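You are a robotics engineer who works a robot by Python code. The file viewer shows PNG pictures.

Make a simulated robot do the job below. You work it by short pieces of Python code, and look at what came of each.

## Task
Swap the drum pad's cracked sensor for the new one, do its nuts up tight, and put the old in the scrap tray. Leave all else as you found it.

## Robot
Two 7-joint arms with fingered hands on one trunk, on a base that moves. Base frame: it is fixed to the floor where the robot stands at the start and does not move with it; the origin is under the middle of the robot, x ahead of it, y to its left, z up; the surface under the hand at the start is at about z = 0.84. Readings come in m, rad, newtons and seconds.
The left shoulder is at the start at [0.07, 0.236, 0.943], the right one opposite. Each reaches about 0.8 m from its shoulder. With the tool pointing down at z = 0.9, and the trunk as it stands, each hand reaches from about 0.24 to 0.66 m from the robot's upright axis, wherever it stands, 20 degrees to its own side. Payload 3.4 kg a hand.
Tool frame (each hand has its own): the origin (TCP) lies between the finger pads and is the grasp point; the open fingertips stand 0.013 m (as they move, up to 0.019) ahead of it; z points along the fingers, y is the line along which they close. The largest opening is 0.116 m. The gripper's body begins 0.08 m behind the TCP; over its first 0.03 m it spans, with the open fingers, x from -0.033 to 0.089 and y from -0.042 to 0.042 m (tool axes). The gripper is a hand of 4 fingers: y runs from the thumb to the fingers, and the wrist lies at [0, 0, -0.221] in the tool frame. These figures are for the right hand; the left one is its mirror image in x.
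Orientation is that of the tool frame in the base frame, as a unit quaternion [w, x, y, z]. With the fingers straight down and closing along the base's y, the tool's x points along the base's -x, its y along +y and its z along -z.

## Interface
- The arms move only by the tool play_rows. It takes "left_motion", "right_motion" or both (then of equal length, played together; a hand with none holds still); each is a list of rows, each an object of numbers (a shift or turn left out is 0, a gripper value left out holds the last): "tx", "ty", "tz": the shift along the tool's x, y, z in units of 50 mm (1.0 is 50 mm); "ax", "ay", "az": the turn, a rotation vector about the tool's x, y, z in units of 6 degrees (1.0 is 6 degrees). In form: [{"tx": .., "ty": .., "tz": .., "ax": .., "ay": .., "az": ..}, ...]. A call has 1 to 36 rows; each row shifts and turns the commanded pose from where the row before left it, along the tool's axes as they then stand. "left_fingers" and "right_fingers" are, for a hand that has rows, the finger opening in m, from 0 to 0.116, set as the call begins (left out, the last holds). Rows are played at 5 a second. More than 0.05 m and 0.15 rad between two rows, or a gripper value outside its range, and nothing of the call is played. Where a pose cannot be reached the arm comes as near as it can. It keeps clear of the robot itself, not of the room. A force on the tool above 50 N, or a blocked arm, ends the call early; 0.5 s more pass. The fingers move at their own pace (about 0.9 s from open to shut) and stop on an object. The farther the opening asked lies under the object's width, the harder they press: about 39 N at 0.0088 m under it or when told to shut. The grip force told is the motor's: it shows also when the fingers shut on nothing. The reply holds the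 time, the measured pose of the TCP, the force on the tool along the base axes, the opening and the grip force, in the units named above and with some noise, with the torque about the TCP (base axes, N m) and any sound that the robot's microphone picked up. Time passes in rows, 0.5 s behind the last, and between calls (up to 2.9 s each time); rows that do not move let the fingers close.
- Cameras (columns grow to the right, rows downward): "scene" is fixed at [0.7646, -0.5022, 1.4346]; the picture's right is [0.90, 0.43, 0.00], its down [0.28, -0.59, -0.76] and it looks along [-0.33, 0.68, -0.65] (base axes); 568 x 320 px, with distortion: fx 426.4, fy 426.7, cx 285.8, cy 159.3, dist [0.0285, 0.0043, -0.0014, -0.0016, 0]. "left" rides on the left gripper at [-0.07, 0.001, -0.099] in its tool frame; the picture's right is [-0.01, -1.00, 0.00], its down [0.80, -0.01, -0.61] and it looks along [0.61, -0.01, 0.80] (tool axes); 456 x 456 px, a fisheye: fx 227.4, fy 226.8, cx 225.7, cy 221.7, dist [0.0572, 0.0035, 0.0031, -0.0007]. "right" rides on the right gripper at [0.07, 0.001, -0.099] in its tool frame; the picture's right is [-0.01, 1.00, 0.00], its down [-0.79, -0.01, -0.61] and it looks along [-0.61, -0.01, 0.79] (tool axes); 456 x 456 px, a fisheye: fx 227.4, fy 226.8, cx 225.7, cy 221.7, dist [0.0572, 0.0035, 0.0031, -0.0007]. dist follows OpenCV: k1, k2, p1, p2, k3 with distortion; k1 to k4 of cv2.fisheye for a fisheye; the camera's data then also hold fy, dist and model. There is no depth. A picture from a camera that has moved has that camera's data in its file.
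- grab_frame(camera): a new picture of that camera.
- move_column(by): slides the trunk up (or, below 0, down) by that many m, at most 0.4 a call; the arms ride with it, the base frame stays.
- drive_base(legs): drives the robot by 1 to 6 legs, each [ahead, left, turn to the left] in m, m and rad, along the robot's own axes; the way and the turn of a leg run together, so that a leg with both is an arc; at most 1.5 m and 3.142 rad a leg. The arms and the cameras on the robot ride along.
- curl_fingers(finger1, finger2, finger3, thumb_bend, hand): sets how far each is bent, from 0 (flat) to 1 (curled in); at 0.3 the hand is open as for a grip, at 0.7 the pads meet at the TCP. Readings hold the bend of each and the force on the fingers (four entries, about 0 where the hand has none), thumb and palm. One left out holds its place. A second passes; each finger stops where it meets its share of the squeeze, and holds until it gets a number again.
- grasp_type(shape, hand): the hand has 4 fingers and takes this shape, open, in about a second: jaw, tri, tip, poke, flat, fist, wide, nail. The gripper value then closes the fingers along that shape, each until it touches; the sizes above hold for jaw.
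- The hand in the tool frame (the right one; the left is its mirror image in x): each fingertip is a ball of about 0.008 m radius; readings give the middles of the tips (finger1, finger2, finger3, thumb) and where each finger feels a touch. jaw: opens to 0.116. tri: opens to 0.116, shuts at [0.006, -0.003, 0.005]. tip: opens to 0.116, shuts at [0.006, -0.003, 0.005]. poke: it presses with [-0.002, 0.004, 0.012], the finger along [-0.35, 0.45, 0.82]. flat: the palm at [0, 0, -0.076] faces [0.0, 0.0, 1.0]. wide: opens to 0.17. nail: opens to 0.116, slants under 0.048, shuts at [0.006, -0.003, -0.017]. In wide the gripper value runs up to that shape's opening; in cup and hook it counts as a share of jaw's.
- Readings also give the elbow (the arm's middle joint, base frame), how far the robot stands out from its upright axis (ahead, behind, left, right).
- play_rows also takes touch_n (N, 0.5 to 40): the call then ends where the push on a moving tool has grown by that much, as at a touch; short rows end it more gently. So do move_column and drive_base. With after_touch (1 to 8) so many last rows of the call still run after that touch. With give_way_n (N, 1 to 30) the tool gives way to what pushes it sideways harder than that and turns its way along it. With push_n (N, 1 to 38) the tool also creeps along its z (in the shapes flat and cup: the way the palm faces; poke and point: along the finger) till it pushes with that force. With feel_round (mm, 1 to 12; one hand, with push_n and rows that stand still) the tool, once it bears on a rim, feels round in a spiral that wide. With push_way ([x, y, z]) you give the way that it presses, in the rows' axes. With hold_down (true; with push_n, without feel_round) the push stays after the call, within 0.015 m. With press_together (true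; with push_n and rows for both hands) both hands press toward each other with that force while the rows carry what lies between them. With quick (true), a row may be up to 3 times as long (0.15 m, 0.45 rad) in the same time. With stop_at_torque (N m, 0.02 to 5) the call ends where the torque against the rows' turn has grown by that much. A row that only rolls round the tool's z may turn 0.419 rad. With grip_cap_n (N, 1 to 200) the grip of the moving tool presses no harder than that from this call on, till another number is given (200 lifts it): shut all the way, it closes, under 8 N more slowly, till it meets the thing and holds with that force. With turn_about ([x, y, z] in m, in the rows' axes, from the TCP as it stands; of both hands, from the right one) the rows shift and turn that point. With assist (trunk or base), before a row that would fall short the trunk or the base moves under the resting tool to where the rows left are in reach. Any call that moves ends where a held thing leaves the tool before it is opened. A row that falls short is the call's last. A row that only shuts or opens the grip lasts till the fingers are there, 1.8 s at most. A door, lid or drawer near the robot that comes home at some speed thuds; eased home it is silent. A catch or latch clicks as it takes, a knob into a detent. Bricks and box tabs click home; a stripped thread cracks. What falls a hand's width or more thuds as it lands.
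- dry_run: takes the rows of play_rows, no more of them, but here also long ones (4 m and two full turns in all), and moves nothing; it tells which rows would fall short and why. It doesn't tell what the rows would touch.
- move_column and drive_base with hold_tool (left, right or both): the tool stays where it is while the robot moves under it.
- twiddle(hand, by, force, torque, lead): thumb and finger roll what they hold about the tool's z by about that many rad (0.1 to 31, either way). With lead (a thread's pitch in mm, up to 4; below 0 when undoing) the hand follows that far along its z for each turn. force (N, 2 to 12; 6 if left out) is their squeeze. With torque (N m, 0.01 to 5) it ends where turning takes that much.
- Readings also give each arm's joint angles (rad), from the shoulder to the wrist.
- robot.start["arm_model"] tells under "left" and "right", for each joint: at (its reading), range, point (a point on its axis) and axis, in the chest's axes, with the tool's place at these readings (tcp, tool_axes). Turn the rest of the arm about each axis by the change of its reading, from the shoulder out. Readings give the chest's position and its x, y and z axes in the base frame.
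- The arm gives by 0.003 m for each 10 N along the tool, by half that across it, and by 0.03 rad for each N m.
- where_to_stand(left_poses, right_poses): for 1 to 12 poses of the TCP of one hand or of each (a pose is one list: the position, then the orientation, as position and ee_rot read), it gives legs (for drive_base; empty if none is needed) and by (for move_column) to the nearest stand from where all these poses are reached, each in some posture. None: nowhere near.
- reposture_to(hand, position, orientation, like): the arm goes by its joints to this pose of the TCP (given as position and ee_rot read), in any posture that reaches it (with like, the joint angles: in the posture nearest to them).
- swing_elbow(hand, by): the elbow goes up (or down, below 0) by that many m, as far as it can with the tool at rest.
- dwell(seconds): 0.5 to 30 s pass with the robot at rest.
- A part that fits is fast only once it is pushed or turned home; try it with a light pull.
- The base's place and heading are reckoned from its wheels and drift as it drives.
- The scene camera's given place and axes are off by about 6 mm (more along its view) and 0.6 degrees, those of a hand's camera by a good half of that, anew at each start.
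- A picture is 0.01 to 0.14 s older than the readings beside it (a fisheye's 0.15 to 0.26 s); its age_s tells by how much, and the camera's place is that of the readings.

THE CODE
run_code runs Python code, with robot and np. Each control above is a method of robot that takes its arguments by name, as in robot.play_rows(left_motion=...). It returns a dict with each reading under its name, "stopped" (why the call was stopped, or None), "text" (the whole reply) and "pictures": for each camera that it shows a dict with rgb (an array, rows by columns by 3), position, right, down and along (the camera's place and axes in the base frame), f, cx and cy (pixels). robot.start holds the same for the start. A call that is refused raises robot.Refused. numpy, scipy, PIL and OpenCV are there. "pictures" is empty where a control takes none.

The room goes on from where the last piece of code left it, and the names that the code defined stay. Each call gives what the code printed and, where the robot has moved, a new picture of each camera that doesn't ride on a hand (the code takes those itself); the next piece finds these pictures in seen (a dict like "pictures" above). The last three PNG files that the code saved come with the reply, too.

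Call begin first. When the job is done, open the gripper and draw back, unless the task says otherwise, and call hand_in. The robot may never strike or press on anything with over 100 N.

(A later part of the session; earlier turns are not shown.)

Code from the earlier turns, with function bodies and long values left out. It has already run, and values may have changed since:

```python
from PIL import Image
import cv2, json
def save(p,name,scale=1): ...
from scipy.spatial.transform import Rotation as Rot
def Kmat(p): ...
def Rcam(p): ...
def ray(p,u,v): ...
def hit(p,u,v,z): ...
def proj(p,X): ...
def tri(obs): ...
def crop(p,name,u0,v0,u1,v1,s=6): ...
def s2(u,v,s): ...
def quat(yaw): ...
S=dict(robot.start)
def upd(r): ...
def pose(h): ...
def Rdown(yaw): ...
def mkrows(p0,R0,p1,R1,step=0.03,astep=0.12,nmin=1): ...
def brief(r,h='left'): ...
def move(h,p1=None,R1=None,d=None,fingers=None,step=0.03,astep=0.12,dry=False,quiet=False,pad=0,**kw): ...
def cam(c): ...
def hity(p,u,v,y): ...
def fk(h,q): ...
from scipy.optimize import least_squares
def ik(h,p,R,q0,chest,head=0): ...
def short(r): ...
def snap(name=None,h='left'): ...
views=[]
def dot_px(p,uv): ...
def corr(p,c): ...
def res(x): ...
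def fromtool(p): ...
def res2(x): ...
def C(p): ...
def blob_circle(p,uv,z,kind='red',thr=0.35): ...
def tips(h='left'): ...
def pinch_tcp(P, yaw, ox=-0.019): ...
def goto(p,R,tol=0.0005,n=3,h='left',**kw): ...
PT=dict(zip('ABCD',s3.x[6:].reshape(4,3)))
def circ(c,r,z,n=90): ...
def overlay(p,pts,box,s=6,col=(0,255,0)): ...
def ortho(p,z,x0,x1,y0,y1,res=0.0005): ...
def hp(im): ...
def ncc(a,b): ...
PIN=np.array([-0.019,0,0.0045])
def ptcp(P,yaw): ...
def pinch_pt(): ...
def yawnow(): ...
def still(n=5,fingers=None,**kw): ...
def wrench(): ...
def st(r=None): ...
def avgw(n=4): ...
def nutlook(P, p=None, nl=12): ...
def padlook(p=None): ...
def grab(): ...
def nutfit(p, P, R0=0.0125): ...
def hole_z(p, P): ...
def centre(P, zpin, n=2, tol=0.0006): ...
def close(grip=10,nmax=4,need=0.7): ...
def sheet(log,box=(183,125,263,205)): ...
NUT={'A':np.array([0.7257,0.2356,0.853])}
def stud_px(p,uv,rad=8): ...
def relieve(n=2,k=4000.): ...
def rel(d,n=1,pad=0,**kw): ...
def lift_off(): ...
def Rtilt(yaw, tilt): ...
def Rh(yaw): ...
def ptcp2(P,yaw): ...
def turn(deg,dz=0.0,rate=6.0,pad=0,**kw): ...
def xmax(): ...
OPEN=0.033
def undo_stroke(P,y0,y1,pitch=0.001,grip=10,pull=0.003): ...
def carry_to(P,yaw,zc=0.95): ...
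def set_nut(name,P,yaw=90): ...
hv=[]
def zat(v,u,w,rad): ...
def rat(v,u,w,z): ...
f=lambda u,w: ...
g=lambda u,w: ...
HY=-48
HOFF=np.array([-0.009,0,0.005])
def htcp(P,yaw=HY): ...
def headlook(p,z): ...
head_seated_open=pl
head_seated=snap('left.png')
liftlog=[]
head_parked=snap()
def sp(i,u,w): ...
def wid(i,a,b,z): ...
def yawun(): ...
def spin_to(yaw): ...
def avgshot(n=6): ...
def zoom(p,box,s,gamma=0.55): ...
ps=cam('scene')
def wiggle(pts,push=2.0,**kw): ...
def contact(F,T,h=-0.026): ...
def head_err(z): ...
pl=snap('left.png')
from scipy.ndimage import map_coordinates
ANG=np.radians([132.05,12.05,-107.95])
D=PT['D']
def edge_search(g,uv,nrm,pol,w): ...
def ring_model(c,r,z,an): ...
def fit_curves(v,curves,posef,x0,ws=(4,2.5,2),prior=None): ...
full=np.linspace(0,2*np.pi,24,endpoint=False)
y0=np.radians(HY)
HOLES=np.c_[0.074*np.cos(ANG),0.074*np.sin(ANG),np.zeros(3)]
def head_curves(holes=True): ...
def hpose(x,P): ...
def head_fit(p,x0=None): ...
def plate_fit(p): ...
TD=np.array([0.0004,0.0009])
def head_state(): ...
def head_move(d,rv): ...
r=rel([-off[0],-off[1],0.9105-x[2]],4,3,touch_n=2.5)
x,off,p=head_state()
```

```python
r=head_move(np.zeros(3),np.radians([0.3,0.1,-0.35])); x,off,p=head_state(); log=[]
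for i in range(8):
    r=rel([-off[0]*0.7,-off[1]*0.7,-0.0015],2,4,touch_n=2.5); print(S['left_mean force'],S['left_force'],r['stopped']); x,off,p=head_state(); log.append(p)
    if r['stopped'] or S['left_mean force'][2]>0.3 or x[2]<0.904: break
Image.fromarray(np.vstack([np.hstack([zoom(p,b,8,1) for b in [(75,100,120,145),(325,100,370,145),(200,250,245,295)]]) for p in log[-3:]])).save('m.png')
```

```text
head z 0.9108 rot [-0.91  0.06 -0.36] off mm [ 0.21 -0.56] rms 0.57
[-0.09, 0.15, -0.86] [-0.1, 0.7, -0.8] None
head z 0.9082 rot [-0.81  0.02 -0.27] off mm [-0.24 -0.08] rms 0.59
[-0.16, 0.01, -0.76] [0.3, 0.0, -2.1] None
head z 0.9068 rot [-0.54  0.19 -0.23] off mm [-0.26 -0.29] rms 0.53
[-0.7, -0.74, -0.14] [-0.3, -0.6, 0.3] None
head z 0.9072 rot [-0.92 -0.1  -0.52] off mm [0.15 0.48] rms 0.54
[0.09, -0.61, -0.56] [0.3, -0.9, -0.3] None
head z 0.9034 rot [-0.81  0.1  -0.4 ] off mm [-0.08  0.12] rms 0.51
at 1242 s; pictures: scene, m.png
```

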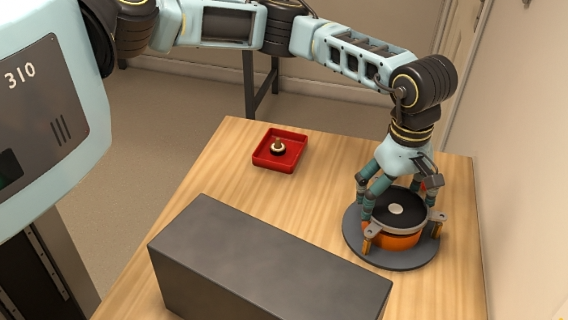

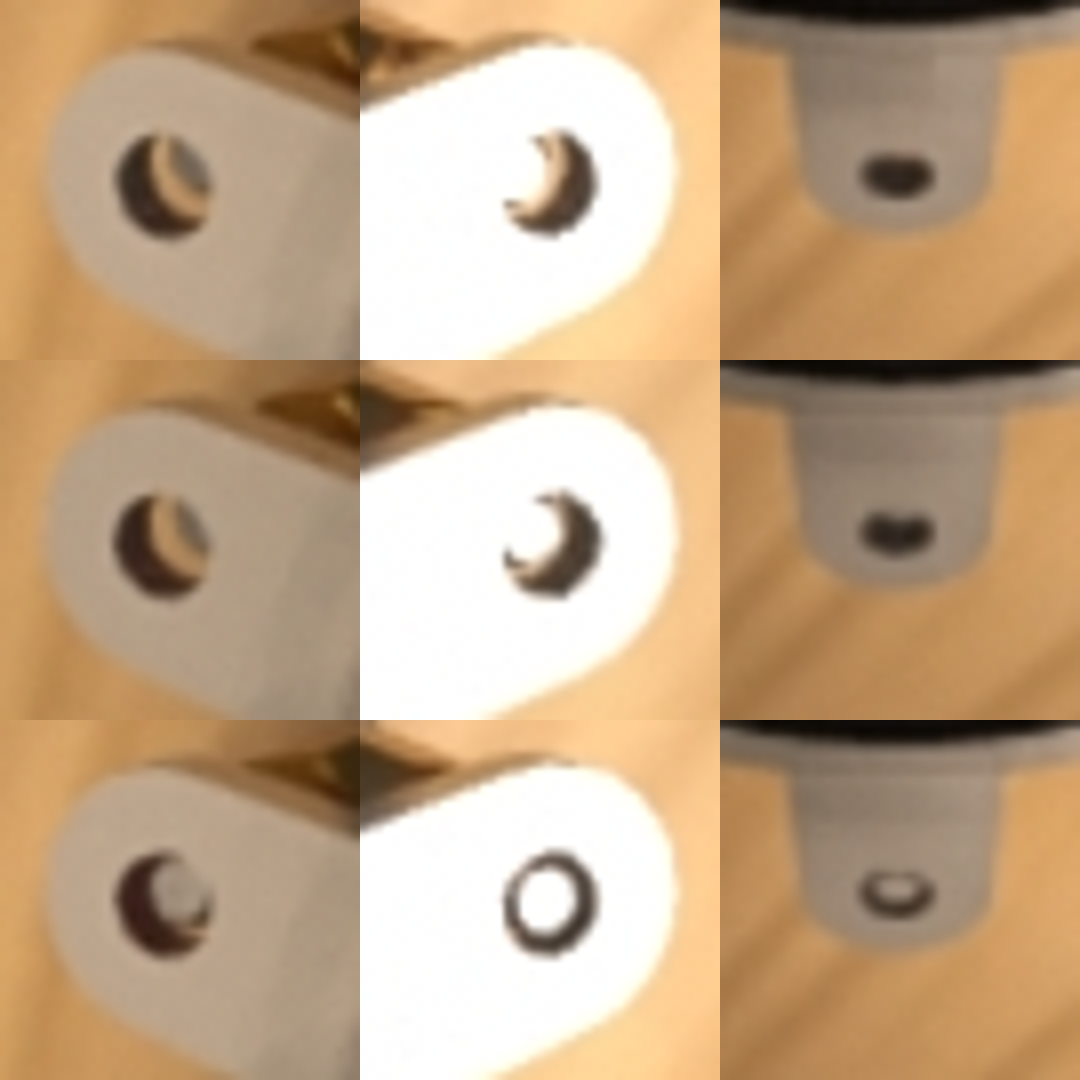

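```python
for i in range(12):
    F=np.array(S['left_mean force']); c=F[:2]/6000 if np.linalg.norm(F[:2])>0.8 and not r['stopped'] else np.zeros(2)
    r=rel([c[0],c[1],-0.002],2,4,touch_n=4); print(pose('left')[0],S['left_mean force'],S['left_force'],r['stopped'])
    if r['stopped'] or S['left_mean force'][2]>2.5: break
r=wiggle([np.zeros(3)]*10,4.0); brief(r)
pl=snap('left.png'); print(S['left_touch'])
```

```text
[0.7099 0.035  0.9068] [-1.39, -0.15, 0.05] [-1.1, 0.5, -1.0] None
[0.7091 0.0353 0.9048] [-0.35, -0.8, -0.63] [-0.1, -1.4, -0.5] None
[0.7091 0.0342 0.9024] [-0.06, -0.12, -0.65] [0.2, 0.6, -0.8] None
[0.7091 0.035  0.9013] [-0.02, -0.63, -0.78] [0.0, -1.3, -0.5] None
[0.7086 0.0353 0.8979] [0.11, -0.35, -0.39] [0.5, 0.6, -1.1] None
[0.7087 0.0357 0.8958] [-0.04, 0.03, -0.67] [-0.8, -0.3, -0.7] None
[0.7075 0.0351 0.8951] [0.58, -0.13, 1.61] [0.5, -0.1, 2.6] None
[0.7076 0.0353 0.8951] [1.74, -0.2, 4.95] [-0.4, -1.5, 2.1] stopped in row 4 (left hand): the force on the tool changed by as much as was asked; the commanded pose now lies on the row's line, as far along as the tool got
t=1259.1 left p=[0.7075 0.0353 0.895 ] yaw=-48.8 z=[ 0.  0. -1.] F=[0.8, -0.7, 3.9] T=[0.06, -0.01, -0.08] open=0.0934 grip=15.9 stop=None
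   | left joints allow a turn about the tool's z of: [1.047, -5.061]
[[-0.0181, 0.0535, 0.003], [0.0165, 0.0459, 0.0029], [0.0159, -0.0442, 0.0051], [-0.0181, -0.0518, 0.0028]]
at 1260 s; pictures: scene, left.png
```

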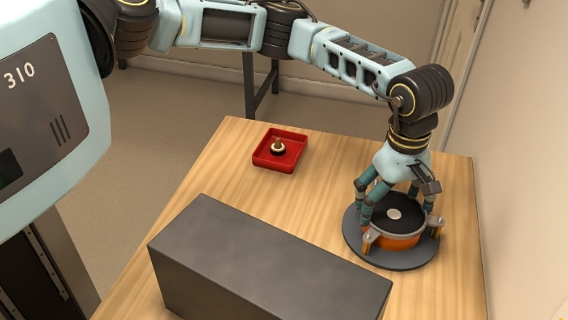

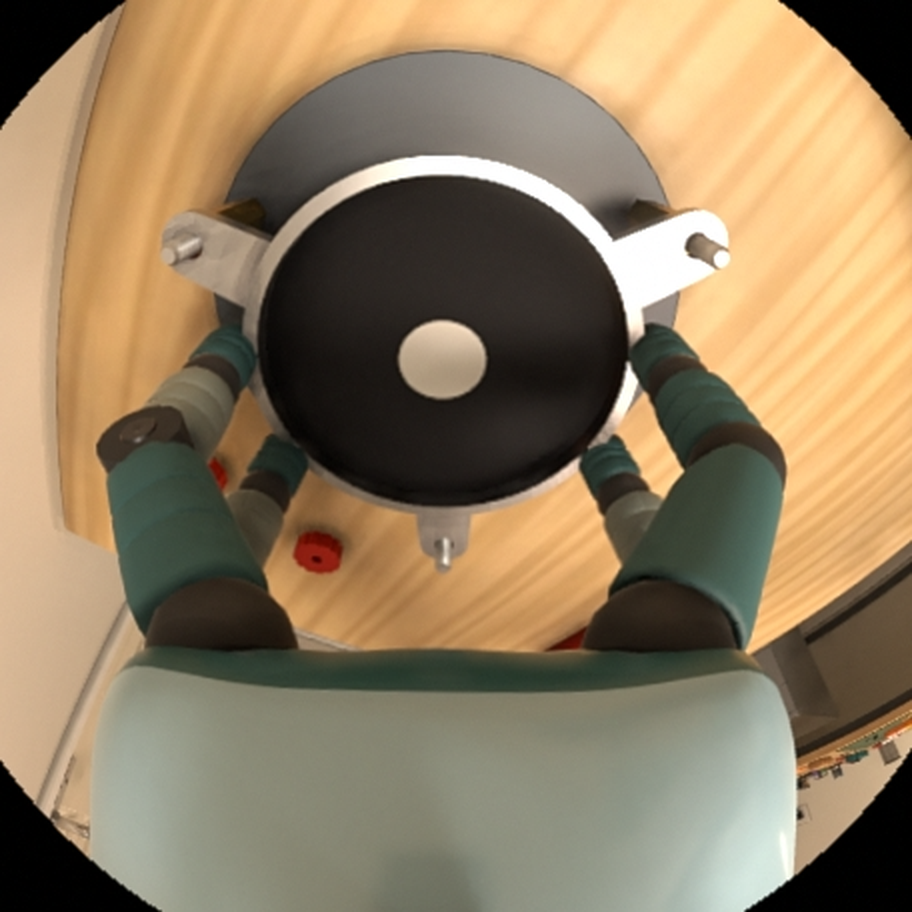

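```python
r=rel([0,0,0.001],1,2); r=still(5,fingers=0.116); brief(r)
p=snap(); x,e,n=fit_curves(C(p),head_curves(False),lambda x,P:P+x,np.r_[D[:2],0.89]); c=plate_fit(p)[0]; print(x,(x[:2]-c)*1000)
r=rel([0,0,0.03],5,touch_n=4); r=rel([0,0,0.04],3)
r=upd(robot.grasp_type(shape='tip',hand='left'))
spin_to(132)
goto([0.655,0.10,0.96],Rtilt(132,25),n=0); goto([0.655,0.10,0.935],Rtilt(132,25),n=1)
p=snap()
Image.fromarray(np.hstack([zoom(p,(140,130,300,260),4,1),zoom(hv[1],(140,130,300,260),4,1)])).save('m.png')
```

```text
t=1262.8 left p=[0.7066 0.0357 0.8961] yaw=-48.8 z=[-0.002 -0.004 -1.   ] F=[-0.7, -0.4, -0.5] T=[0.02, 0.01, 0.0] open=0.1147 grip=0.0 stop=None
   | left joints allow a turn about the tool's z of: [1.047, -5.061]
[0.7156 0.0273 0.8917] [-0.3077  1.3749]
t=1273.4 left p=[0.6551 0.0995 0.9593] yaw=131.9 z=[ 0.282 -0.321 -0.904] F=[1.1, 0.1, 0.2] T=[-0.02, 0.03, 0.0] open=0.1147 grip=0.2 stop=None
   | left joints allow a turn about the tool's z of: [3.84, -2.094]
t=1274.8 left p=[0.6532 0.0998 0.9342] yaw=132.1 z=[ 0.285 -0.315 -0.905] F=[0.2, -0.6, -0.2] T=[-0.02, 0.02, 0.0] open=0.1147 grip=0.1 stop=None
   | left joints allow a turn about the tool's z of: [3.84, -2.094]
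at 1275 s; pictures: scene, m.png
```

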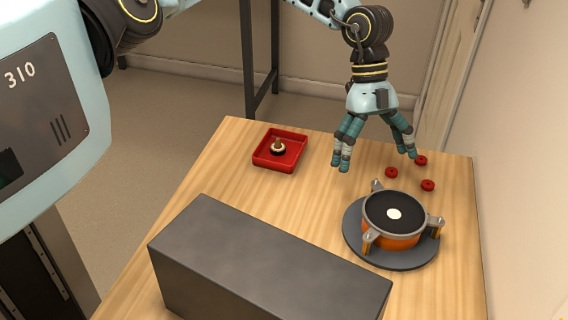

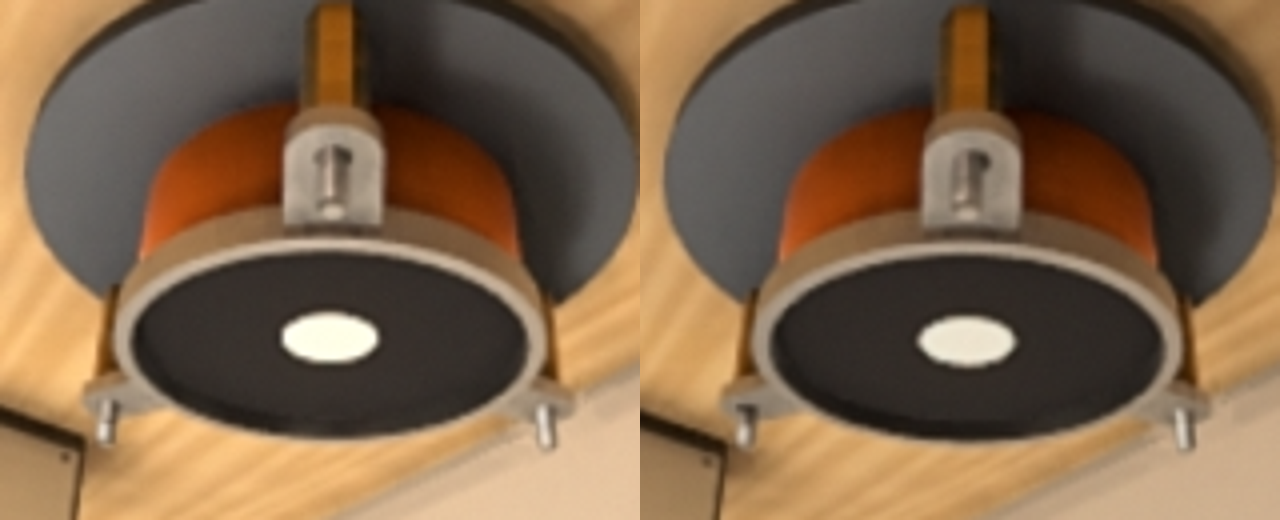

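```python
TL={'A':0,'B':10,'C':0}; YS={'A':-4,'B':226,'C':116}; YE={'A':-92,'B':152,'C':28}
def lid_fit(p,x0=None):
    v=C(p); ca=np.arctan2(*(PT[CUR]-D)[1::-1])
    an=np.radians(np.arange(0,360,3)); P,T,N=ring_model([0,0],0.0499,0.004,an)
    uv=proj(v,P+np.r_[D[:2],0.89]); im=np.asarray(p['rgb']).astype(int)
    ok=(np.hypot(uv[:,0]-226,uv[:,1]-222)<250)&(uv[:,1]>6)&(uv[:,0]>6)&(uv[:,0]<450)
    fin=[(190,172,24),(256,172,24),(222,172,32),(160,195,26),(285,195,26)]
    for a,b,rr in fin: ok&=np.hypot(uv[:,0]-a,uv[:,1]-b)>rr
    Pd,Td,Nd=ring_model([0,0],0.0119,-0.003,full); od=proj(v,Pd+np.r_[D[:2],0.89])[:,1]>5
    cs=[((Pd[od],Td[od],Nd[od]),-1),((P[ok],T[ok],N[ok]),1)]
    x,e,n=fit_curves(v,cs,lambda x,P:P+x,np.r_[D[:2]+[-0.0005,0.0005],0.8905],ws=(6,3,2))
    return x,e
studpics={}
rel([0,0,0.03],2)
for k in 'ACB':
    CUR=k; TILT=TL[k]; y=YS[k]; P=PT[k]
    r=move('left',[0.70,0.04,0.98],Rdown(yawun()),quiet=True,fingers=0.033); spin_to(y)
    goto(ptcp2([P[0]-(0.02 if k=='B' else 0),P[1],0.945],y),Rh(y),n=0,astep=0.14)
    goto(ptcp2([P[0],P[1],0.9125],y),Rh(y),n=1,step=0.008,touch_n=4)
    studpics[k]=avgshot(3); print(k,lid_fit(studpics[k]))
    rel([-0.02 if k=='B' else 0,0,0.04],3)
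Image.fromarray(np.hstack([overlay(C(studpics[k]),[circ(PT[k],0.0025,0.9022,12)],(203,140,243,185),10) for k in 'ABC'])).save('m.png')
save(studpics['B'],'left.png',2)
```

```text
t=1282.6 left p=[0.6492 0.0835 0.9485] yaw=-4.5 z=[ 0.     0.002 -1.   ] F=[1.1, -0.1, -0.3] T=[-0.02, -0.01, 0.02] open=0.0323 grip=0.0 stop=None
   | left joints allow a turn about the tool's z of: [1.745, -4.014]
t=1284.9 left p=[0.6504 0.0825 0.9184] yaw=-3.9 z=[-0.    -0.004 -1.   ] F=[0.1, 0.6, -1.0] T=[-0.05, -0.01, -0.02] open=0.0323 grip=0.1 stop=None
   | left joints allow a turn about the tool's z of: [1.745, -4.014]
A (array([0.7181, 0.0277, 0.8916]), np.float64(0.2105976996235246))
t=1292.3 left p=[ 0.7041 -0.0609  0.9491] yaw=116.1 z=[ 0.002 -0.001 -1.   ] F=[-0.1, 0.3, -0.3] T=[0.0, 0.01, 0.02] open=0.0323 grip=0.1 stop=None
   | left joints allow a turn about the tool's z of: [4.189, -1.745]
t=1294.8 left p=[ 0.7052 -0.0615  0.9159] yaw=116.1 z=[-0.004  0.009 -1.   ] F=[-0.3, -1.2, -0.9] T=[0.0, 0.01, 0.0] open=0.0323 grip=0.1 stop=None
   | left joints allow a turn about the tool's z of: [4.189, -1.92]
C (array([0.7169, 0.0269, 0.8902]), np.float64(0.20990581474621653))
t=1302.0 left p=[0.7831 0.0559 0.9536] yaw=-134.1 z=[ 0.121  0.127 -0.984] F=[-0.3, -0.4, 0.8] T=[-0.02, 0.01, 0.0] open=0.0322 grip=0.1 stop=None
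   | left joints allow a turn about the tool's z of: [5.76, -0.175]
t=1304.6 left p=[0.8019 0.0539 0.9201] yaw=-134.1 z=[ 0.115  0.116 -0.987] F=[-0.1, -0.7, 0.1] T=[-0.01, 0.01, 0.0] open=0.0322 grip=0.0 stop=None
   | left joints allow a turn about the tool's z of: [5.76, -0.524]
B (array([0.7165, 0.026 , 0.8911]), np.float64(0.2078628649922309))
at 1307 s; pictures: scene, m.png, left.png
```

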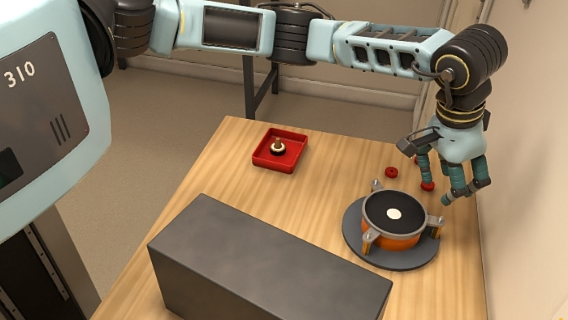

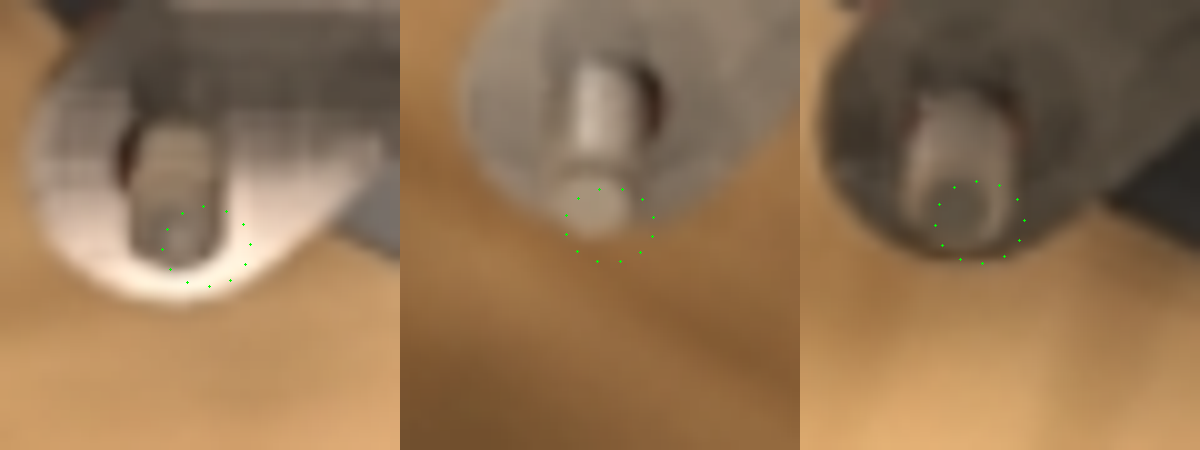

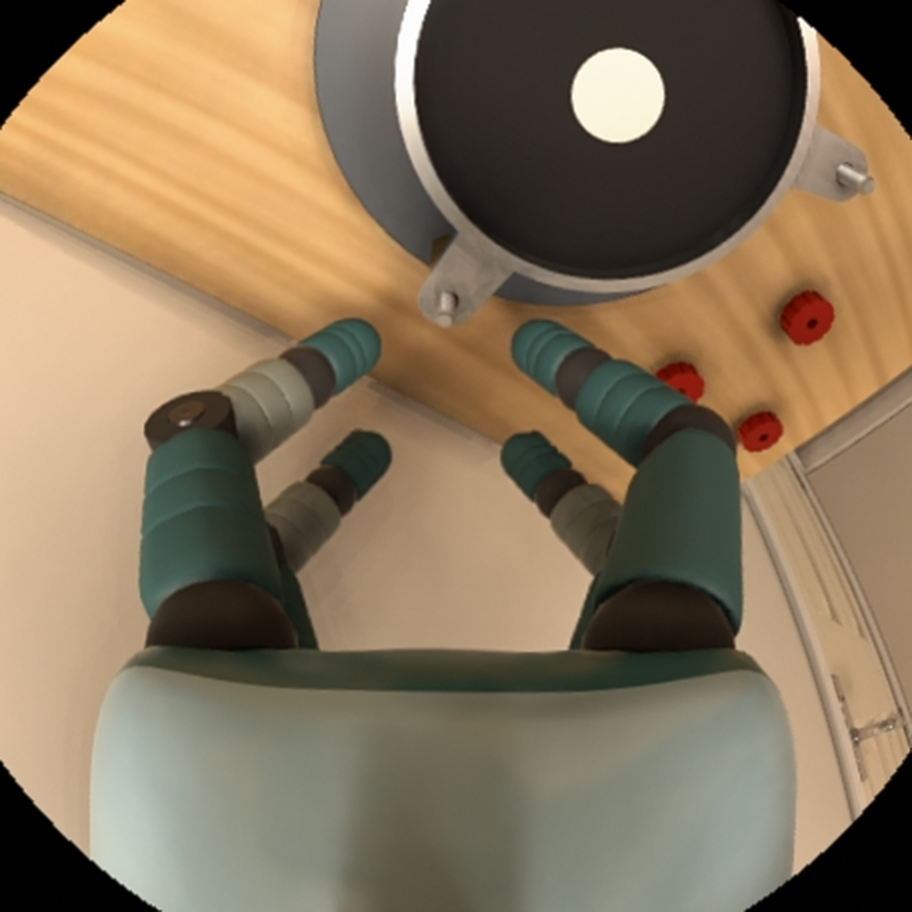

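```python
SOFF={}
for k,(u,w) in {'A':(180,237),'B':(193,205),'C':(158,212)}.items():
    CUR=k; x,e=lid_fit(studpics[k]); s_top=hit(C(studpics[k]),203+(u+.5)/10-.5,140+(w+.5)/10-.5,x[2]+0.0113); SOFF[k]=s_top-x; print(k,s_top,SOFF[k],np.linalg.norm(SOFF[k][:2]))
def pick_nut(k,yaw):
    P=NUT[k].copy()
    p=pinch_pt(); 
    r=move('left',[0.70,0.10,0.97],Rdown(yawun()),quiet=True,fingers=0.036); spin_to(yaw)
    goto(ptcp2([P[0],P[1],0.93],yaw),Rh(yaw),n=0,astep=0.14)
    goto(ptcp2([P[0],P[1],0.872],yaw),Rh(yaw),n=0,step=0.015)
    print('e',centre(P,0.866))
    r=rel([0,0,-0.015],5,1,touch_n=3); print('e',centre(P,0.8505,n=3)); st()
    r=close(10); st(r); print(S['left_touch'])
    ptab=grab()
    r=rel([0,0,0.008],4,2); st(r); pheld=grab()
    Image.fromarray(np.hstack([zoom(p,(183,130,263,210),6,0.8) for p in (ptab,pheld)])).save('m.png')
    return ptab
CUR='C'; TILT=0
ptab=pick_nut('C',90)
```

```text
A [0.669  0.0828 0.9029] [-0.049   0.055   0.0113] 0.07372029541773915
B [0.7896 0.0402 0.9024] [0.0731 0.0143 0.0113] 0.07451894360359175
C [ 0.6937 -0.0443  0.9015] [-0.0232 -0.0712  0.0113] 0.07488120458735775
t=1313.2 left p=[0.6784 0.1535 0.9348] yaw=89.8 z=[ 0.001  0.004 -1.   ] F=[-0.4, 0.7, 0.5] T=[0.02, 0.02, -0.04] open=0.0343 grip=0.1 stop=None
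   | left joints allow a turn about the tool's z of: [3.142, -2.793]
t=1314.5 left p=[0.6794 0.1535 0.8767] yaw=89.8 z=[ 0.001 -0.004 -1.   ] F=[0.1, 0.5, 0.5] T=[-0.04, 0.01, 0.0] open=0.0343 grip=0.0 stop=None
   | left joints allow a turn about the tool's z of: [3.142, -2.793]
e [ 0.0004  0.0008 -0.0006]
e [ 0.0003 -0.0007  0.0004]
pin=[0.679  0.1735 0.8484] yaw=89.8 F=[-0.4  0.1  0. ] T=[-0.03  -0.002  0.002] open=0.0343 grip=0.1 ff=[0.0, 0.1, 0.0, 0.0, 0.1, 0.0] 
pin=[0.679  0.1735 0.8487] yaw=89.8 F=[ 1.1  0.5 -0.6] T=[0.029 0.045 0.051] open=0.0151 grip=9.6 ff=[8.8, 0.0, 0.0, 0.0, 8.8, 0.0] 
[[-0.019, 0.0142, 0.004], None, None, [-0.0179, -0.0122, 0.0042]]
pin=[0.6797 0.1718 0.8595] yaw=89.8 F=[-1.1  0.4  0. ] T=[-0.022 -0.025 -0.021] open=0.0151 grip=9.9 ff=[9.0, 0.0, 0.1, 0.1, 8.9, 0.0]
at 1323 s; pictures: scene, m.png
```

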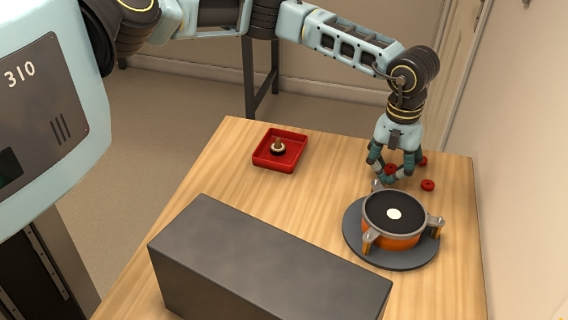

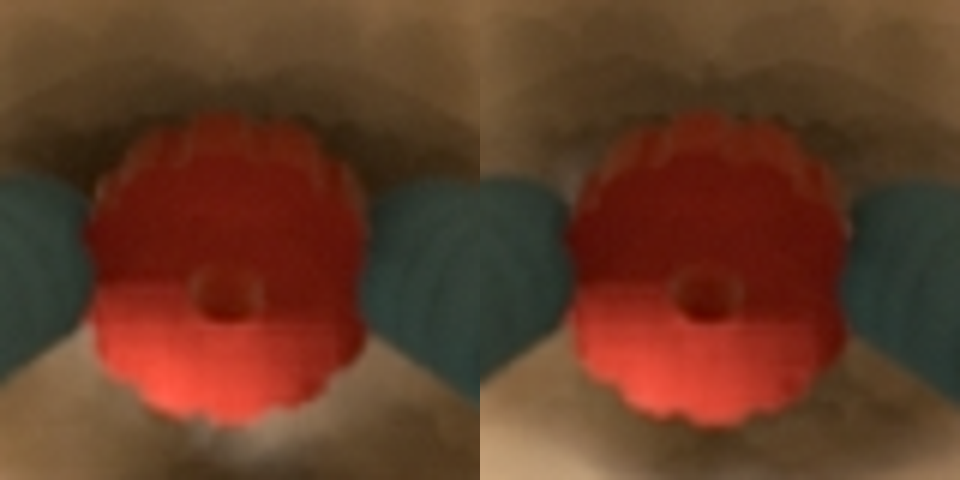

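```python
def nut_off(dtop,p=None,verbose=True):
    if p is None: p=grab()
    pt,Rt=p['tool']; pin=pt+Rt.apply(PIN)
    uv=stud_px(p,(222,177),rad=8); nb=hit(C(p),*uv,pin[2]+dtop)
    x,e=lid_fit(p); stud=x+SOFF[CUR]; off=nb[:2]-stud[:2]; gap=nb[2]-0.0125-stud[2]
    if verbose: print('hole px',uv.round(1),'off mm',(off*1000).round(2),'gap mm',round(gap*1000,1),'rms',round(e,2))
    return off,gap,p
def over_stud(k,dtop):
    y=YS[k]; P=PT[k]
    p=pinch_pt(); rel([0,0,0.94-p[2]],6)
    if k=='B': goto(ptcp2([P[0]-0.03,P[1]+0.02,0.94],192),Rh(192),n=0,step=0.02)
    else: 
        goto(ptcp2([P[0],P[1],0.94],yawun()),Rh(yawun()),n=0,step=0.02)
    dy=y-yawun(); turn(dy,rate=7)
    goto(ptcp2([P[0],P[1],0.925],y),Rh(y),n=0,step=0.008,touch_n=3)
    off,gap,p=nut_off(dtop)
    r=rel([-off[0],-off[1],0.004-gap],5,2,touch_n=2.5); off,gap,p=nut_off(dtop)
    for i in range(3):
        if np.linalg.norm(off)<0.0003 and gap<0.0025: break
        r=rel([-off[0],-off[1],0.002-gap],2,2,touch_n=2.5); off,gap,p=nut_off(dtop)
    return p
DT=0.004
p=over_stud('C',DT); save(p,'left.png',2); st()
Image.fromarray(zoom(p,(183,120,263,210),9,0.6)).save('m.png')
ps=cam('scene'); Image.fromarray(zoom(ps,(345,205,400,260),14,0.8)).save('c1.png')
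```

```text
t=1326.9 left p=[ 0.6945 -0.0626  0.9457] yaw=89.8 z=[-0.001 -0.001 -1.   ] F=[-0.3, -0.5, 0.3] T=[0.03, 0.02, 0.03] open=0.014 grip=9.9 stop=None
   | left joints allow a turn about the tool's z of: [3.84, -2.269]
t=1329.5 left p=[ 0.7024 -0.0601  0.9288] yaw=116.1 z=[ 0.007  0.    -1.   ] F=[-0.1, 0.7, -0.8] T=[0.0, -0.02, -0.02] open=0.014 grip=10.1 stop=None
   | left joints allow a turn about the tool's z of: [4.189, -1.745]
hole px [220.8 178.4] off mm [ 1.11 -2.64] gap mm 13.6 rms 0.2
hole px [221.5 179. ] off mm [0.4  0.24] gap mm 3.6 rms 0.21
Traceback (most recent call last):
  File "code77", line 24, in <module>
    p=over_stud('C',DT); save(p,'left.png',2); st()
  File "code77", line 21, in over_stud
    r=rel([-off[0],-off[1],0.002-gap],2,2,touch_n=2.5); off,gap,p=nut_off(dtop)
                                                                  ~~~~~~~^^^^^^
  File "code77", line 5, in nut_off
    uv=stud_px(p,(222,177),rad=8); nb=hit(C(p),*uv,pin[2]+dtop)
                                      ~~~^^^^^^^^^^^^^^^^^^^^^^
TypeError: Value after * must be an iterable, not NoneType
at 1332 s; pictures: scene
```

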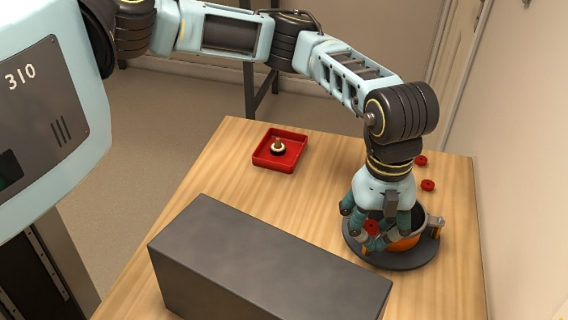

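```python
def redch(p):
    im=np.asarray(p['rgb']).astype(np.float32); return 255*(im[...,0]-im[...,1])/(im[...,0]+im[...,1]+12)
def nut_outline(p,ztop,c0=None,R=0.0123,span=62):
    v=dict(C(p)); rc=redch(p); v['rgb']=np.dstack([rc]*3); pt,Rt=p['tool']
    if c0 is None: c0=(pt+Rt.apply(PIN))[:2]
    a0=np.arctan2(*(c0-v['position'][:2])[::-1])
    cs=[(ring_model([0,0],R,ztop,a0+np.radians(np.arange(-span,span+1,2))),-1)]
    x,e,n=fit_curves(v,cs,lambda x,P:P+[x[0],x[1],0],c0,ws=(7,3,2.5)); return np.r_[x,ztop],e
p=avgshot(3); zt=pinch_pt()[2]+DT
c,e=nut_outline(p,zt); print(c,e,proj(C(p),c))
q=dict(p); q['rgb']=(255*(p['rgb']/255.)**0.55).astype(np.uint8)
Image.fromarray(overlay(C(q),[circ(c,0.0123,zt,48),circ(c,0.0028,zt,16),circ(c,0.0123,zt-0.009,48)],(183,130,263,210),11)).save('m.png')
# test on pictures where the hole is clear
for pp,z in [(views[4],None)]: pass
```

```text
[ 0.6936 -0.0432  0.9166] 0.4838281001377119 [[221.95   177.9644]]
at 1334 s; pictures: scene, m.png
```

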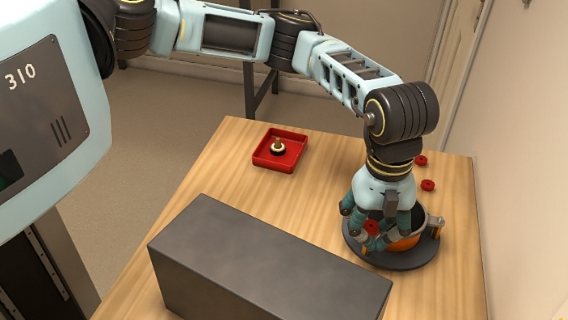

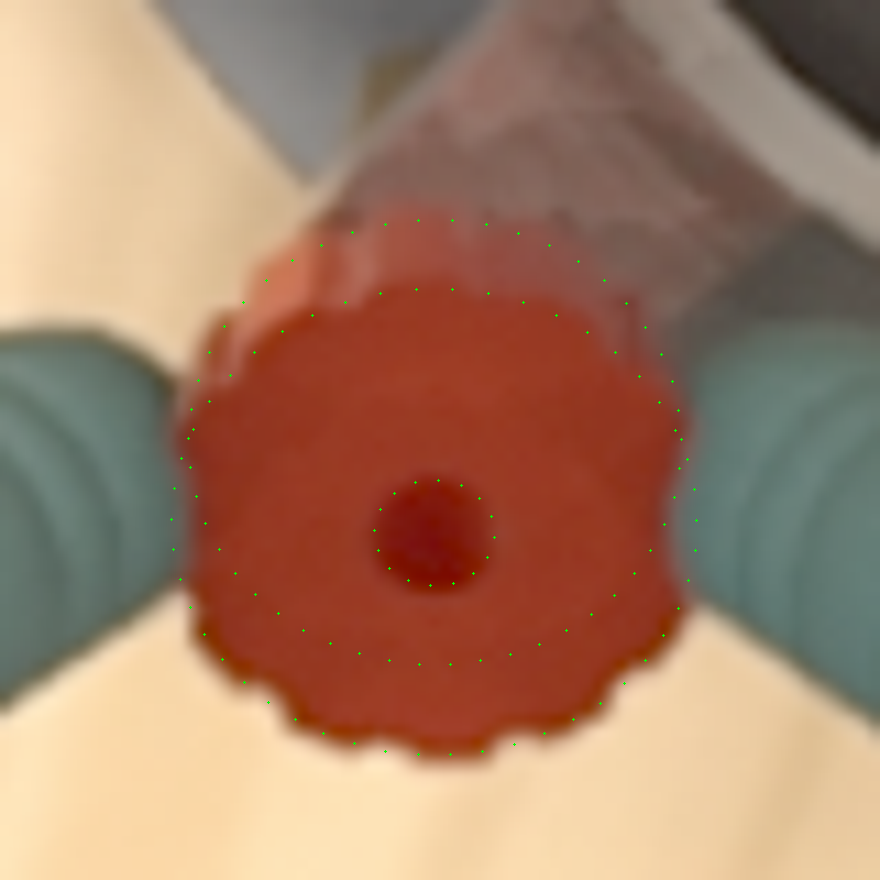

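```python
def nut_off(dtop,p=None,verbose=True):
    if p is None: p=grab()
    pt,Rt=p['tool']; pin=pt+Rt.apply(PIN)
    nb,e1=nut_outline(p,pin[2]+dtop)
    x,e=lid_fit(p); stud=x+SOFF[CUR]; off=nb[:2]-stud[:2]; gap=nb[2]-0.0125-stud[2]
    if verbose: print('   px',proj(C(p),nb)[0].round(1),'off mm',(off*1000).round(2),'gap mm',round(gap*1000,1),'rms',round(e1,2),round(e,2))
    return off,gap,p
def nutfit(p,P): 
    c,e=nut_outline(p,P[2],c0=None,span=75); return c
def lower_on(dtop,nmax=12):
    off,gap,p=nut_off(dtop)
    for i in range(nmax):
        c=-0.7*off if gap>-0.001 else np.array(S['left_mean force'][:2])/6000
        r=rel([c[0],c[1],-0.0015],2,4,touch_n=2.5); print(pinch_pt(),S['left_mean force'],S['left_force'],r['stopped'] and 'touch'); off,gap,p=nut_off(dtop)
        if r['stopped'] or S['left_mean force'][2]>1.2: break
    return off,gap,p
off,gap,p=nut_off(DT); r=rel([-off[0],-off[1],0],1,3)
off,gap,p=lower_on(DT)
Image.fromarray(zoom(p,(183,120,263,210),9,0.6)).save('m.png')
```

```text
px [222. 178.] off mm [0.07 0.9 ] gap mm 1.8 rms 0.49 0.2
   px [220.9 178.1] off mm [-0.47 -0.13] gap mm 1.2 rms 0.49 0.21
[ 0.6931 -0.043   0.9109] [0.15, 0.02, -0.47] [-0.3, 0.2, -0.4] None
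   px [220.6 178. ] off mm [-0.42 -1.12] gap mm -0.4 rms 0.5 0.21
[ 0.6933 -0.0417  0.9098] [-0.23, 0.22, -0.03] [0.0, -0.4, -0.7] None
   px [220.8 178. ] off mm [ 0.02 -0.48] gap mm -1.3 rms 0.49 0.21
[ 0.6913 -0.0415  0.9072] [0.31, -0.27, 0.1] [0.4, 0.2, 0.2] None
   px [220.7 178. ] off mm [-0.17 -0.21] gap mm -3.0 rms 0.49 0.23
[ 0.6923 -0.0412  0.9064] [0.18, -0.09, 0.21] [0.3, -0.4, -0.7] None
   px [220.8 178.1] off mm [-0.35 -0.01] gap mm -4.6 rms 0.5 0.23
[ 0.6932 -0.0408  0.9052] [-0.74, -0.57, 0.24] [-0.9, -0.9, -0.1] None
   px [220.9 178.6] off mm [0.32 0.17] gap mm -5.9 rms 0.55 0.25
[ 0.693  -0.0413  0.9036] [-0.35, -0.66, 0.33] [-0.9, -1.0, 0.2] None
   px [222.3 178.7] off mm [0.34 0.16] gap mm -7.6 rms 0.53 0.22
[ 0.6925 -0.0405  0.9018] [-1.18, -1.39, 0.31] [-1.1, -0.9, -0.5] None
   px [221.3 179.5] off mm [ 0.39 -0.42] gap mm -9.1 rms 0.5 0.23
[ 0.6925 -0.0412  0.9005] [-1.18, -1.39, 0.31] [0.7, -1.0, -1.5] touch
   px [221.5 179.1] off mm [ 0.08 -0.48] gap mm -9.9 rms 0.5 0.22
at 1345 s; pictures: scene, m.png
```

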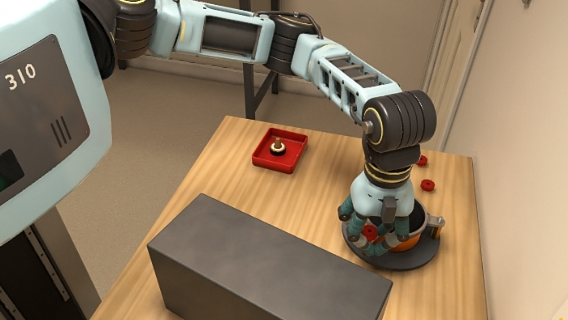

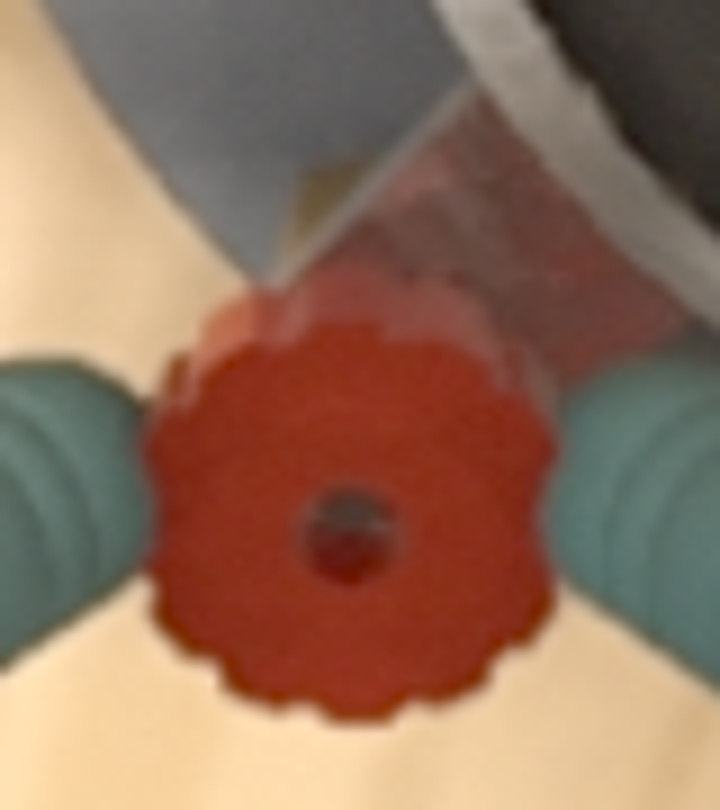

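```python
def downway(): return [float(x) for x in Rh(0).inv().apply([0,0,-1])]
def pulltest(pull=0.003):
    still(4); F1=np.array(S['left_mean force']); r=rel([0,0,pull+max(F1[2],0)/1700],2,5); F2=np.array(S['left_mean force']); rel([0,0,-pull],2,3,touch_n=3); print('pull',F1,F2); return F2[2]<-1.5
r=wiggle([np.zeros(3)]*8,2.0); st(r); nut_off(DT)
r=turn(-88,rate=5,pad=3,push_n=2.0,push_way=downway()); brief(r); st(r); print(avgw(6)); nut_off(DT)
print(pulltest())
```

```text
pin=[ 0.693  -0.0427  0.9006] yaw=116.1 F=[ 0.6 -0.3  2.2] T=[-0.016 -0.006 -0.012] open=0.0152 grip=9.9 ff=[9.8, 0.1, 0.0, 0.0, 10.1, 0.0] 
   px [221.8 179.9] off mm [ 0.37 -0.96] gap mm -10.6 rms 0.5 0.21
t=1351.6 left p=[ 0.6774 -0.0516  0.9041] yaw=28.0 z=[ 0.009 -0.002 -1.   ] F=[2.8, -1.7, 1.8] T=[0.0, -0.06, -0.01] open=0.0157 grip=9.9 stop=None
   | left joints allow a turn about the tool's z of: [2.618, -3.316]
pin=[ 0.6942 -0.0427  0.8997] yaw=28.0 F=[ 2.8 -1.7  1.8] T=[-0.009 -0.018  0.044] open=0.0157 grip=9.9 ff=[8.3, 0.0, 0.1, 0.1, 11.3, 0.0] 
(array([ 2.85  , -1.8667,  1.6167]), array([-0.0113, -0.007 ,  0.0385]))
   px [223.6 178.7] off mm [-1.34  0.02] gap mm -9.6 rms 0.53 0.23
pull [ 2.73 -1.64  1.43] [ 3.  -1.8 -3.5]
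True
at 1358 s; pictures: scene
```

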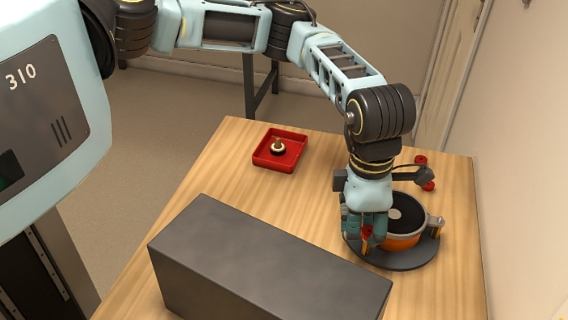

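```python
def phase(P,p=None):
    if p is None: p=grab()
    v=C(p); c,e=nut_outline(p,P[2]); rc=redch(p).astype(np.float32)
    a0=np.arctan2(*(c[:2]-v['position'][:2])[::-1]); an=a0+np.radians(np.arange(-60,60,1.0))
    prof=np.mean([map_coordinates(rc,proj(v,np.c_[c[0]+rr*np.cos(an),c[1]+rr*np.sin(an),np.full(len(an),P[2])])[:,::-1].T,order=1) for rr in np.arange(0.0114,0.0132,0.0003)],0)
    prof-=np.polyval(np.polyfit(an-a0,prof,2),an-a0)
    return np.degrees(np.angle(np.sum(prof*np.exp(12j*an))))/12
def regrip(P,y0,grip):
    still(4,fingers=OPEN); dy=(y0-yawnow()+180)%360-180
    if abs(dy)>1:
        r=turn(dy,rate=8)
        if short(r) or r['stopped']: brief(r); raise RuntimeError('back stroke ended')
    e=centre(P,P[2]-0.003); close(grip); return e
def do_stroke(k,ang,grip=10,deg=None):
    P=PT[k].copy(); P[2]+=max(0,0.003-0.001*ang/360)
    e=regrip(P,YS[k],grip); ph0=phase(P); d=YE[k]-YS[k] if deg is None else -deg
    r=turn(d,dz=0.001*d/360,rate=6,pad=2)
    if short(r) or r['stopped']: brief(r); raise RuntimeError('stroke ended')
    F,T=avgw(4); ph1=phase(P); off,gap,p=nut_off(P[2]-pinch_pt()[2],verbose=False)
    print(k,ang-d,'e',(e*1000).round(1),'F',F.round(1),'Tz',T[2].round(3),'lag',round((ph1-ph0-d+15)%30-15,1),'ph',round(ph1,1),'off',(off*1000).round(1))
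    return ang-d,T[2],p
ANGS={'C':88}; log=[]
while ANGS['C']<870:
    ANGS['C'],tz,p=do_stroke('C',ANGS['C']); log.append(p)
    if tz>0.09: break
sheet(log[-8:])
```

```text
C 176 e [ 0.5 -1.2  0. ] F [-5.9 -0.3 -0.3] Tz 0.028 lag 8.0 ph 11.9 off [ 0.4 -0. ]
C 264 e [ 0.8  0.6 -0.2] F [-3.   0.1 -0.3] Tz 0.035 lag 9.4 ph -6.2 off [0.5 0. ]
C 352 e [-0.1 -1.4  0.1] F [-4.4  1.1  0.3] Tz 0.025 lag 2.4 ph -1.6 off [ 0.1 -0.2]
C 440 e [-0.1  0.8 -0.5] F [-0.7  2.1 -0.1] Tz 0.016 lag 1.3 ph 1.8 off [0.9 0.2]
C 528 e [-1.2  0.8  1.6] F [-1.1  1.8 -0.1] Tz 0.01 lag -0.3 ph 4.2 off [ 0.3 -0. ]
C 616 e [-0.2  0.7  0. ] F [-5.9 -0.4  0.7] Tz 0.028 lag 1.9 ph 8.2 off [0.7 0.1]
C 704 e [ 0.2 -0.3 -0.1] F [-4.6  0.2 -0.1] Tz 0.039 lag 1.0 ph 10.9 off [0.5 0.2]
C 792 e [-0.2 -0.5 -0.6] F [-1.6 -0.2  0.2] Tz 0.029 lag 8.0 ph -9.0 off [ 0.5 -0. ]
C 880 e [-0.3  0.1 -0.1] F [-2.1  1.1 -0. ] Tz 0.028 lag 3.6 ph -3.4 off [ 0.5 -0.3]
at 1484 s; pictures: scene, m.png
```

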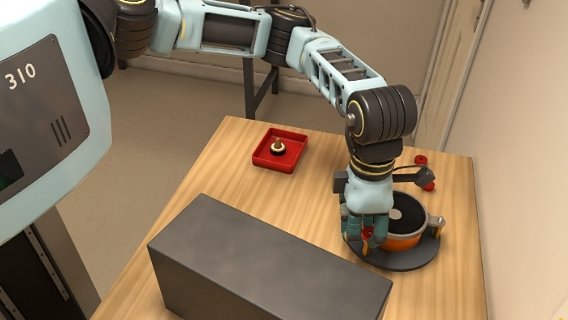

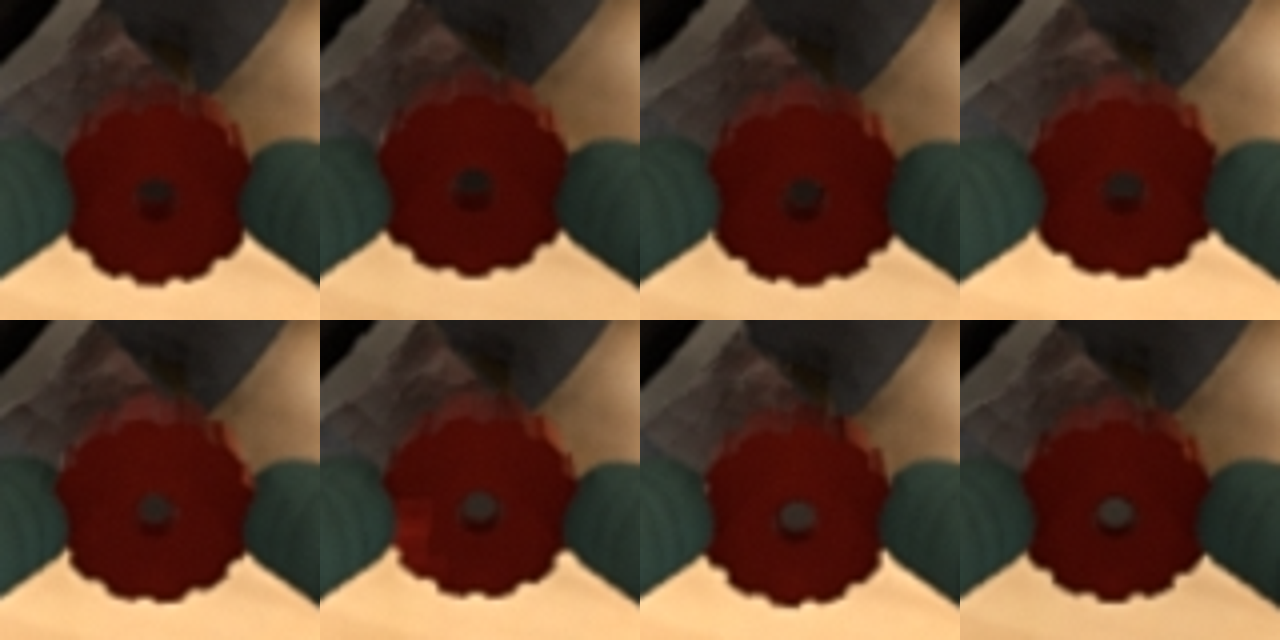

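```python
def sounds(r):
    return [l for l in r['text'].split('\n') if any(w in l.lower() for w in ('sound','heard','click','crack','thud','microphone'))]
def creep(k,step,tmax,grip,nstroke=4,navg=5,verbose=True):
    P=PT[k].copy(); P[2]+=max(0,0.003-0.001*ANGS[k]/360)
    for s in range(nstroke):
        regrip(P,YS[k],grip); ph=phase(P); done=0
        while done+step<=YS[k]-YE[k]:
            r=turn(-step,rate=4,pad=1); done+=step
            F,T=avgw(navg); ph1=phase(P); d=-((ph1-ph+step+15)%30-15-step); ph=ph1; ANGS[k]+=d
            if verbose: print(k,round(ANGS[k],1),'turned',round(d,1),'F',F.round(1),'Tz',T[2].round(3),'ph',round(ph,1),sounds(r),r['stopped'] or '')
            if T[2]>tmax or r['stopped'] or sounds(r): return True
    return False
ANGS['C']=880-36
print(creep('C',11,0.075,16)); pl=snap('left.png')
```

```text
C 854.4 turned 10.4 F [ 0.7 -0.5  0.2] Tz 0.032 ph -14.0 [] 
C 864.7 turned 10.3 F [-1.   0.3  0. ] Tz 0.022 ph 5.7 [] 
C 875.5 turned 10.8 F [-1.  -0.8 -0. ] Tz 0.019 ph -5.1 [] 
C 886.4 turned 10.9 F [-0.6 -0.2  0.2] Tz 0.037 ph 14.0 [] 
C 898.2 turned 11.7 F [-2.3 -0.3  0.1] Tz 0.017 ph 2.3 [] 
C 908.6 turned 10.5 F [-1.1 -0.1 -0.2] Tz 0.016 ph -8.2 [] 
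C 919.4 turned 10.8 F [-1.1 -0.6  0.1] Tz 0.014 ph 11.0 [] 
C 931.0 turned 11.5 F [-3.2  1.5  0.1] Tz 0.03 ph -0.5 [] 
C 941.8 turned 10.9 F [ 0.1 -0.7  0.2] Tz 0.016 ph -11.0 [] 
C 953.3 turned 11.4 F [0.1 0.4 0.1] Tz 0.008 ph 7.5 [] 
C 964.4 turned 11.1 F [-0.3 -1.5  0.1] Tz 0.025 ph -3.6 [] 
C 975.4 turned 11.0 F [-1.7 -1.7  0.1] Tz 0.037 ph -14.6 [] 
C 986.5 turned 11.1 F [-1.5 -1.9  0. ] Tz 0.034 ph 4.3 [] 
C 997.7 turned 11.1 F [-2.5 -1.2  0.4] Tz 0.013 ph -6.9 [] 
C 1008.6 turned 11.0 F [-1.1 -0.4  0.3] Tz 0.033 ph 12.1 [] 
C 1019.1 turned 10.5 F [-2.1 -1.   0.2] Tz 0.035 ph 1.6 [] 
C 1021.2 turned 2.1 F [ 0.2 -3.9  0.1] Tz 0.013 ph -1.6 [] 
C 1031.8 turned 10.6 F [-0.9 -3.2 -0.2] Tz 0.047 ph -12.2 [] 
C 1043.4 turned 11.6 F [-3.9 -3.5  0.1] Tz 0.039 ph 6.2 [] 
C 1052.1 turned 8.7 F [-0.8 -0.9 -0.2] Tz 0.024 ph -2.5 [] 
C 1063.1 turned 11.0 F [ 0.2 -0.  -0.3] Tz 0.028 ph -13.5 [] 
C 1072.9 turned 9.8 F [-0.2 -0.1  0.2] Tz 0.031 ph 6.7 [] 
C 1083.4 turned 10.5 F [-0.2  0.5 -0.2] Tz 0.036 ph -3.8 [] 
numpy/_core/fromnumeric.py:3860: RuntimeWarning: Mean of empty slice.
  return _methods._mean(a, axis=axis, dtype=dtype,
numpy/_core/_methods.py:144: RuntimeWarning: invalid value encountered in scalar divide
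  ret = ret.dtype.type(ret / rcount)
C 1093.3 turned 10.0 F [-4.9 -1.7  0.2] Tz -0.004 ph -13.8 [] 
Traceback (most recent call last):
  File "code82", line 15, in <module>
    print(creep('C',11,0.075,16)); pl=snap('left.png')
          ~~~~~^^^^^^^^^^^^^^^^^
  File "code82", line 7, in creep
    regrip(P,YS[k],grip); ph=phase(P); done=0
    ~~~~~~^^^^^^^^^^^^^^
  File "code81", line 14, in regrip
    e=centre(P,P[2]-0.003); close(grip); return e
  File "code27", line 20, in centre
    if np.linalg.norm(e[:2])>0.005: raise RuntimeError(f'nut far off {e}')
                                    ^^^^^^^^^^^^^^^^^^^^^^^^^^^^^^^^^^^^^^
RuntimeError: nut far off [0.0065 0.0029 0.0013]
at 1603 s; pictures: scene
```

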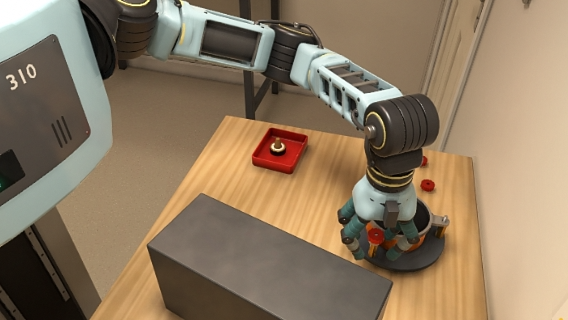

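```python
st(); print(S['left_touch'],S['left_fingertips'])
pl=snap('left.png'); ps=cam('scene'); 
Image.fromarray(np.hstack([zoom(ps,(330,170,470,290),5,1),zoom(robot.start['pictures']['scene'],(330,170,470,290),5,1)])).save('c1.png')
```

```text
pin=[ 0.697  -0.0447  0.8989] yaw=116.1 F=[ 6.6 -0.4  1.1] T=[-0.007 -0.009 -0.041] open=0.0328 grip=0.0 ff=[0.0, 0.1, 0.0, 0.1, 5.3, 0.1] 
[None, None, None, [-0.0187, -0.0201, 0.0047]] [[-0.0191, 0.0246, 0.0043], [0.0182, 0.0235, 0.0047], [0.0194, -0.024, 0.0048], [-0.0181, -0.0257, 0.0052]]
at 1604 s; pictures: scene, left.png, c1.png
```

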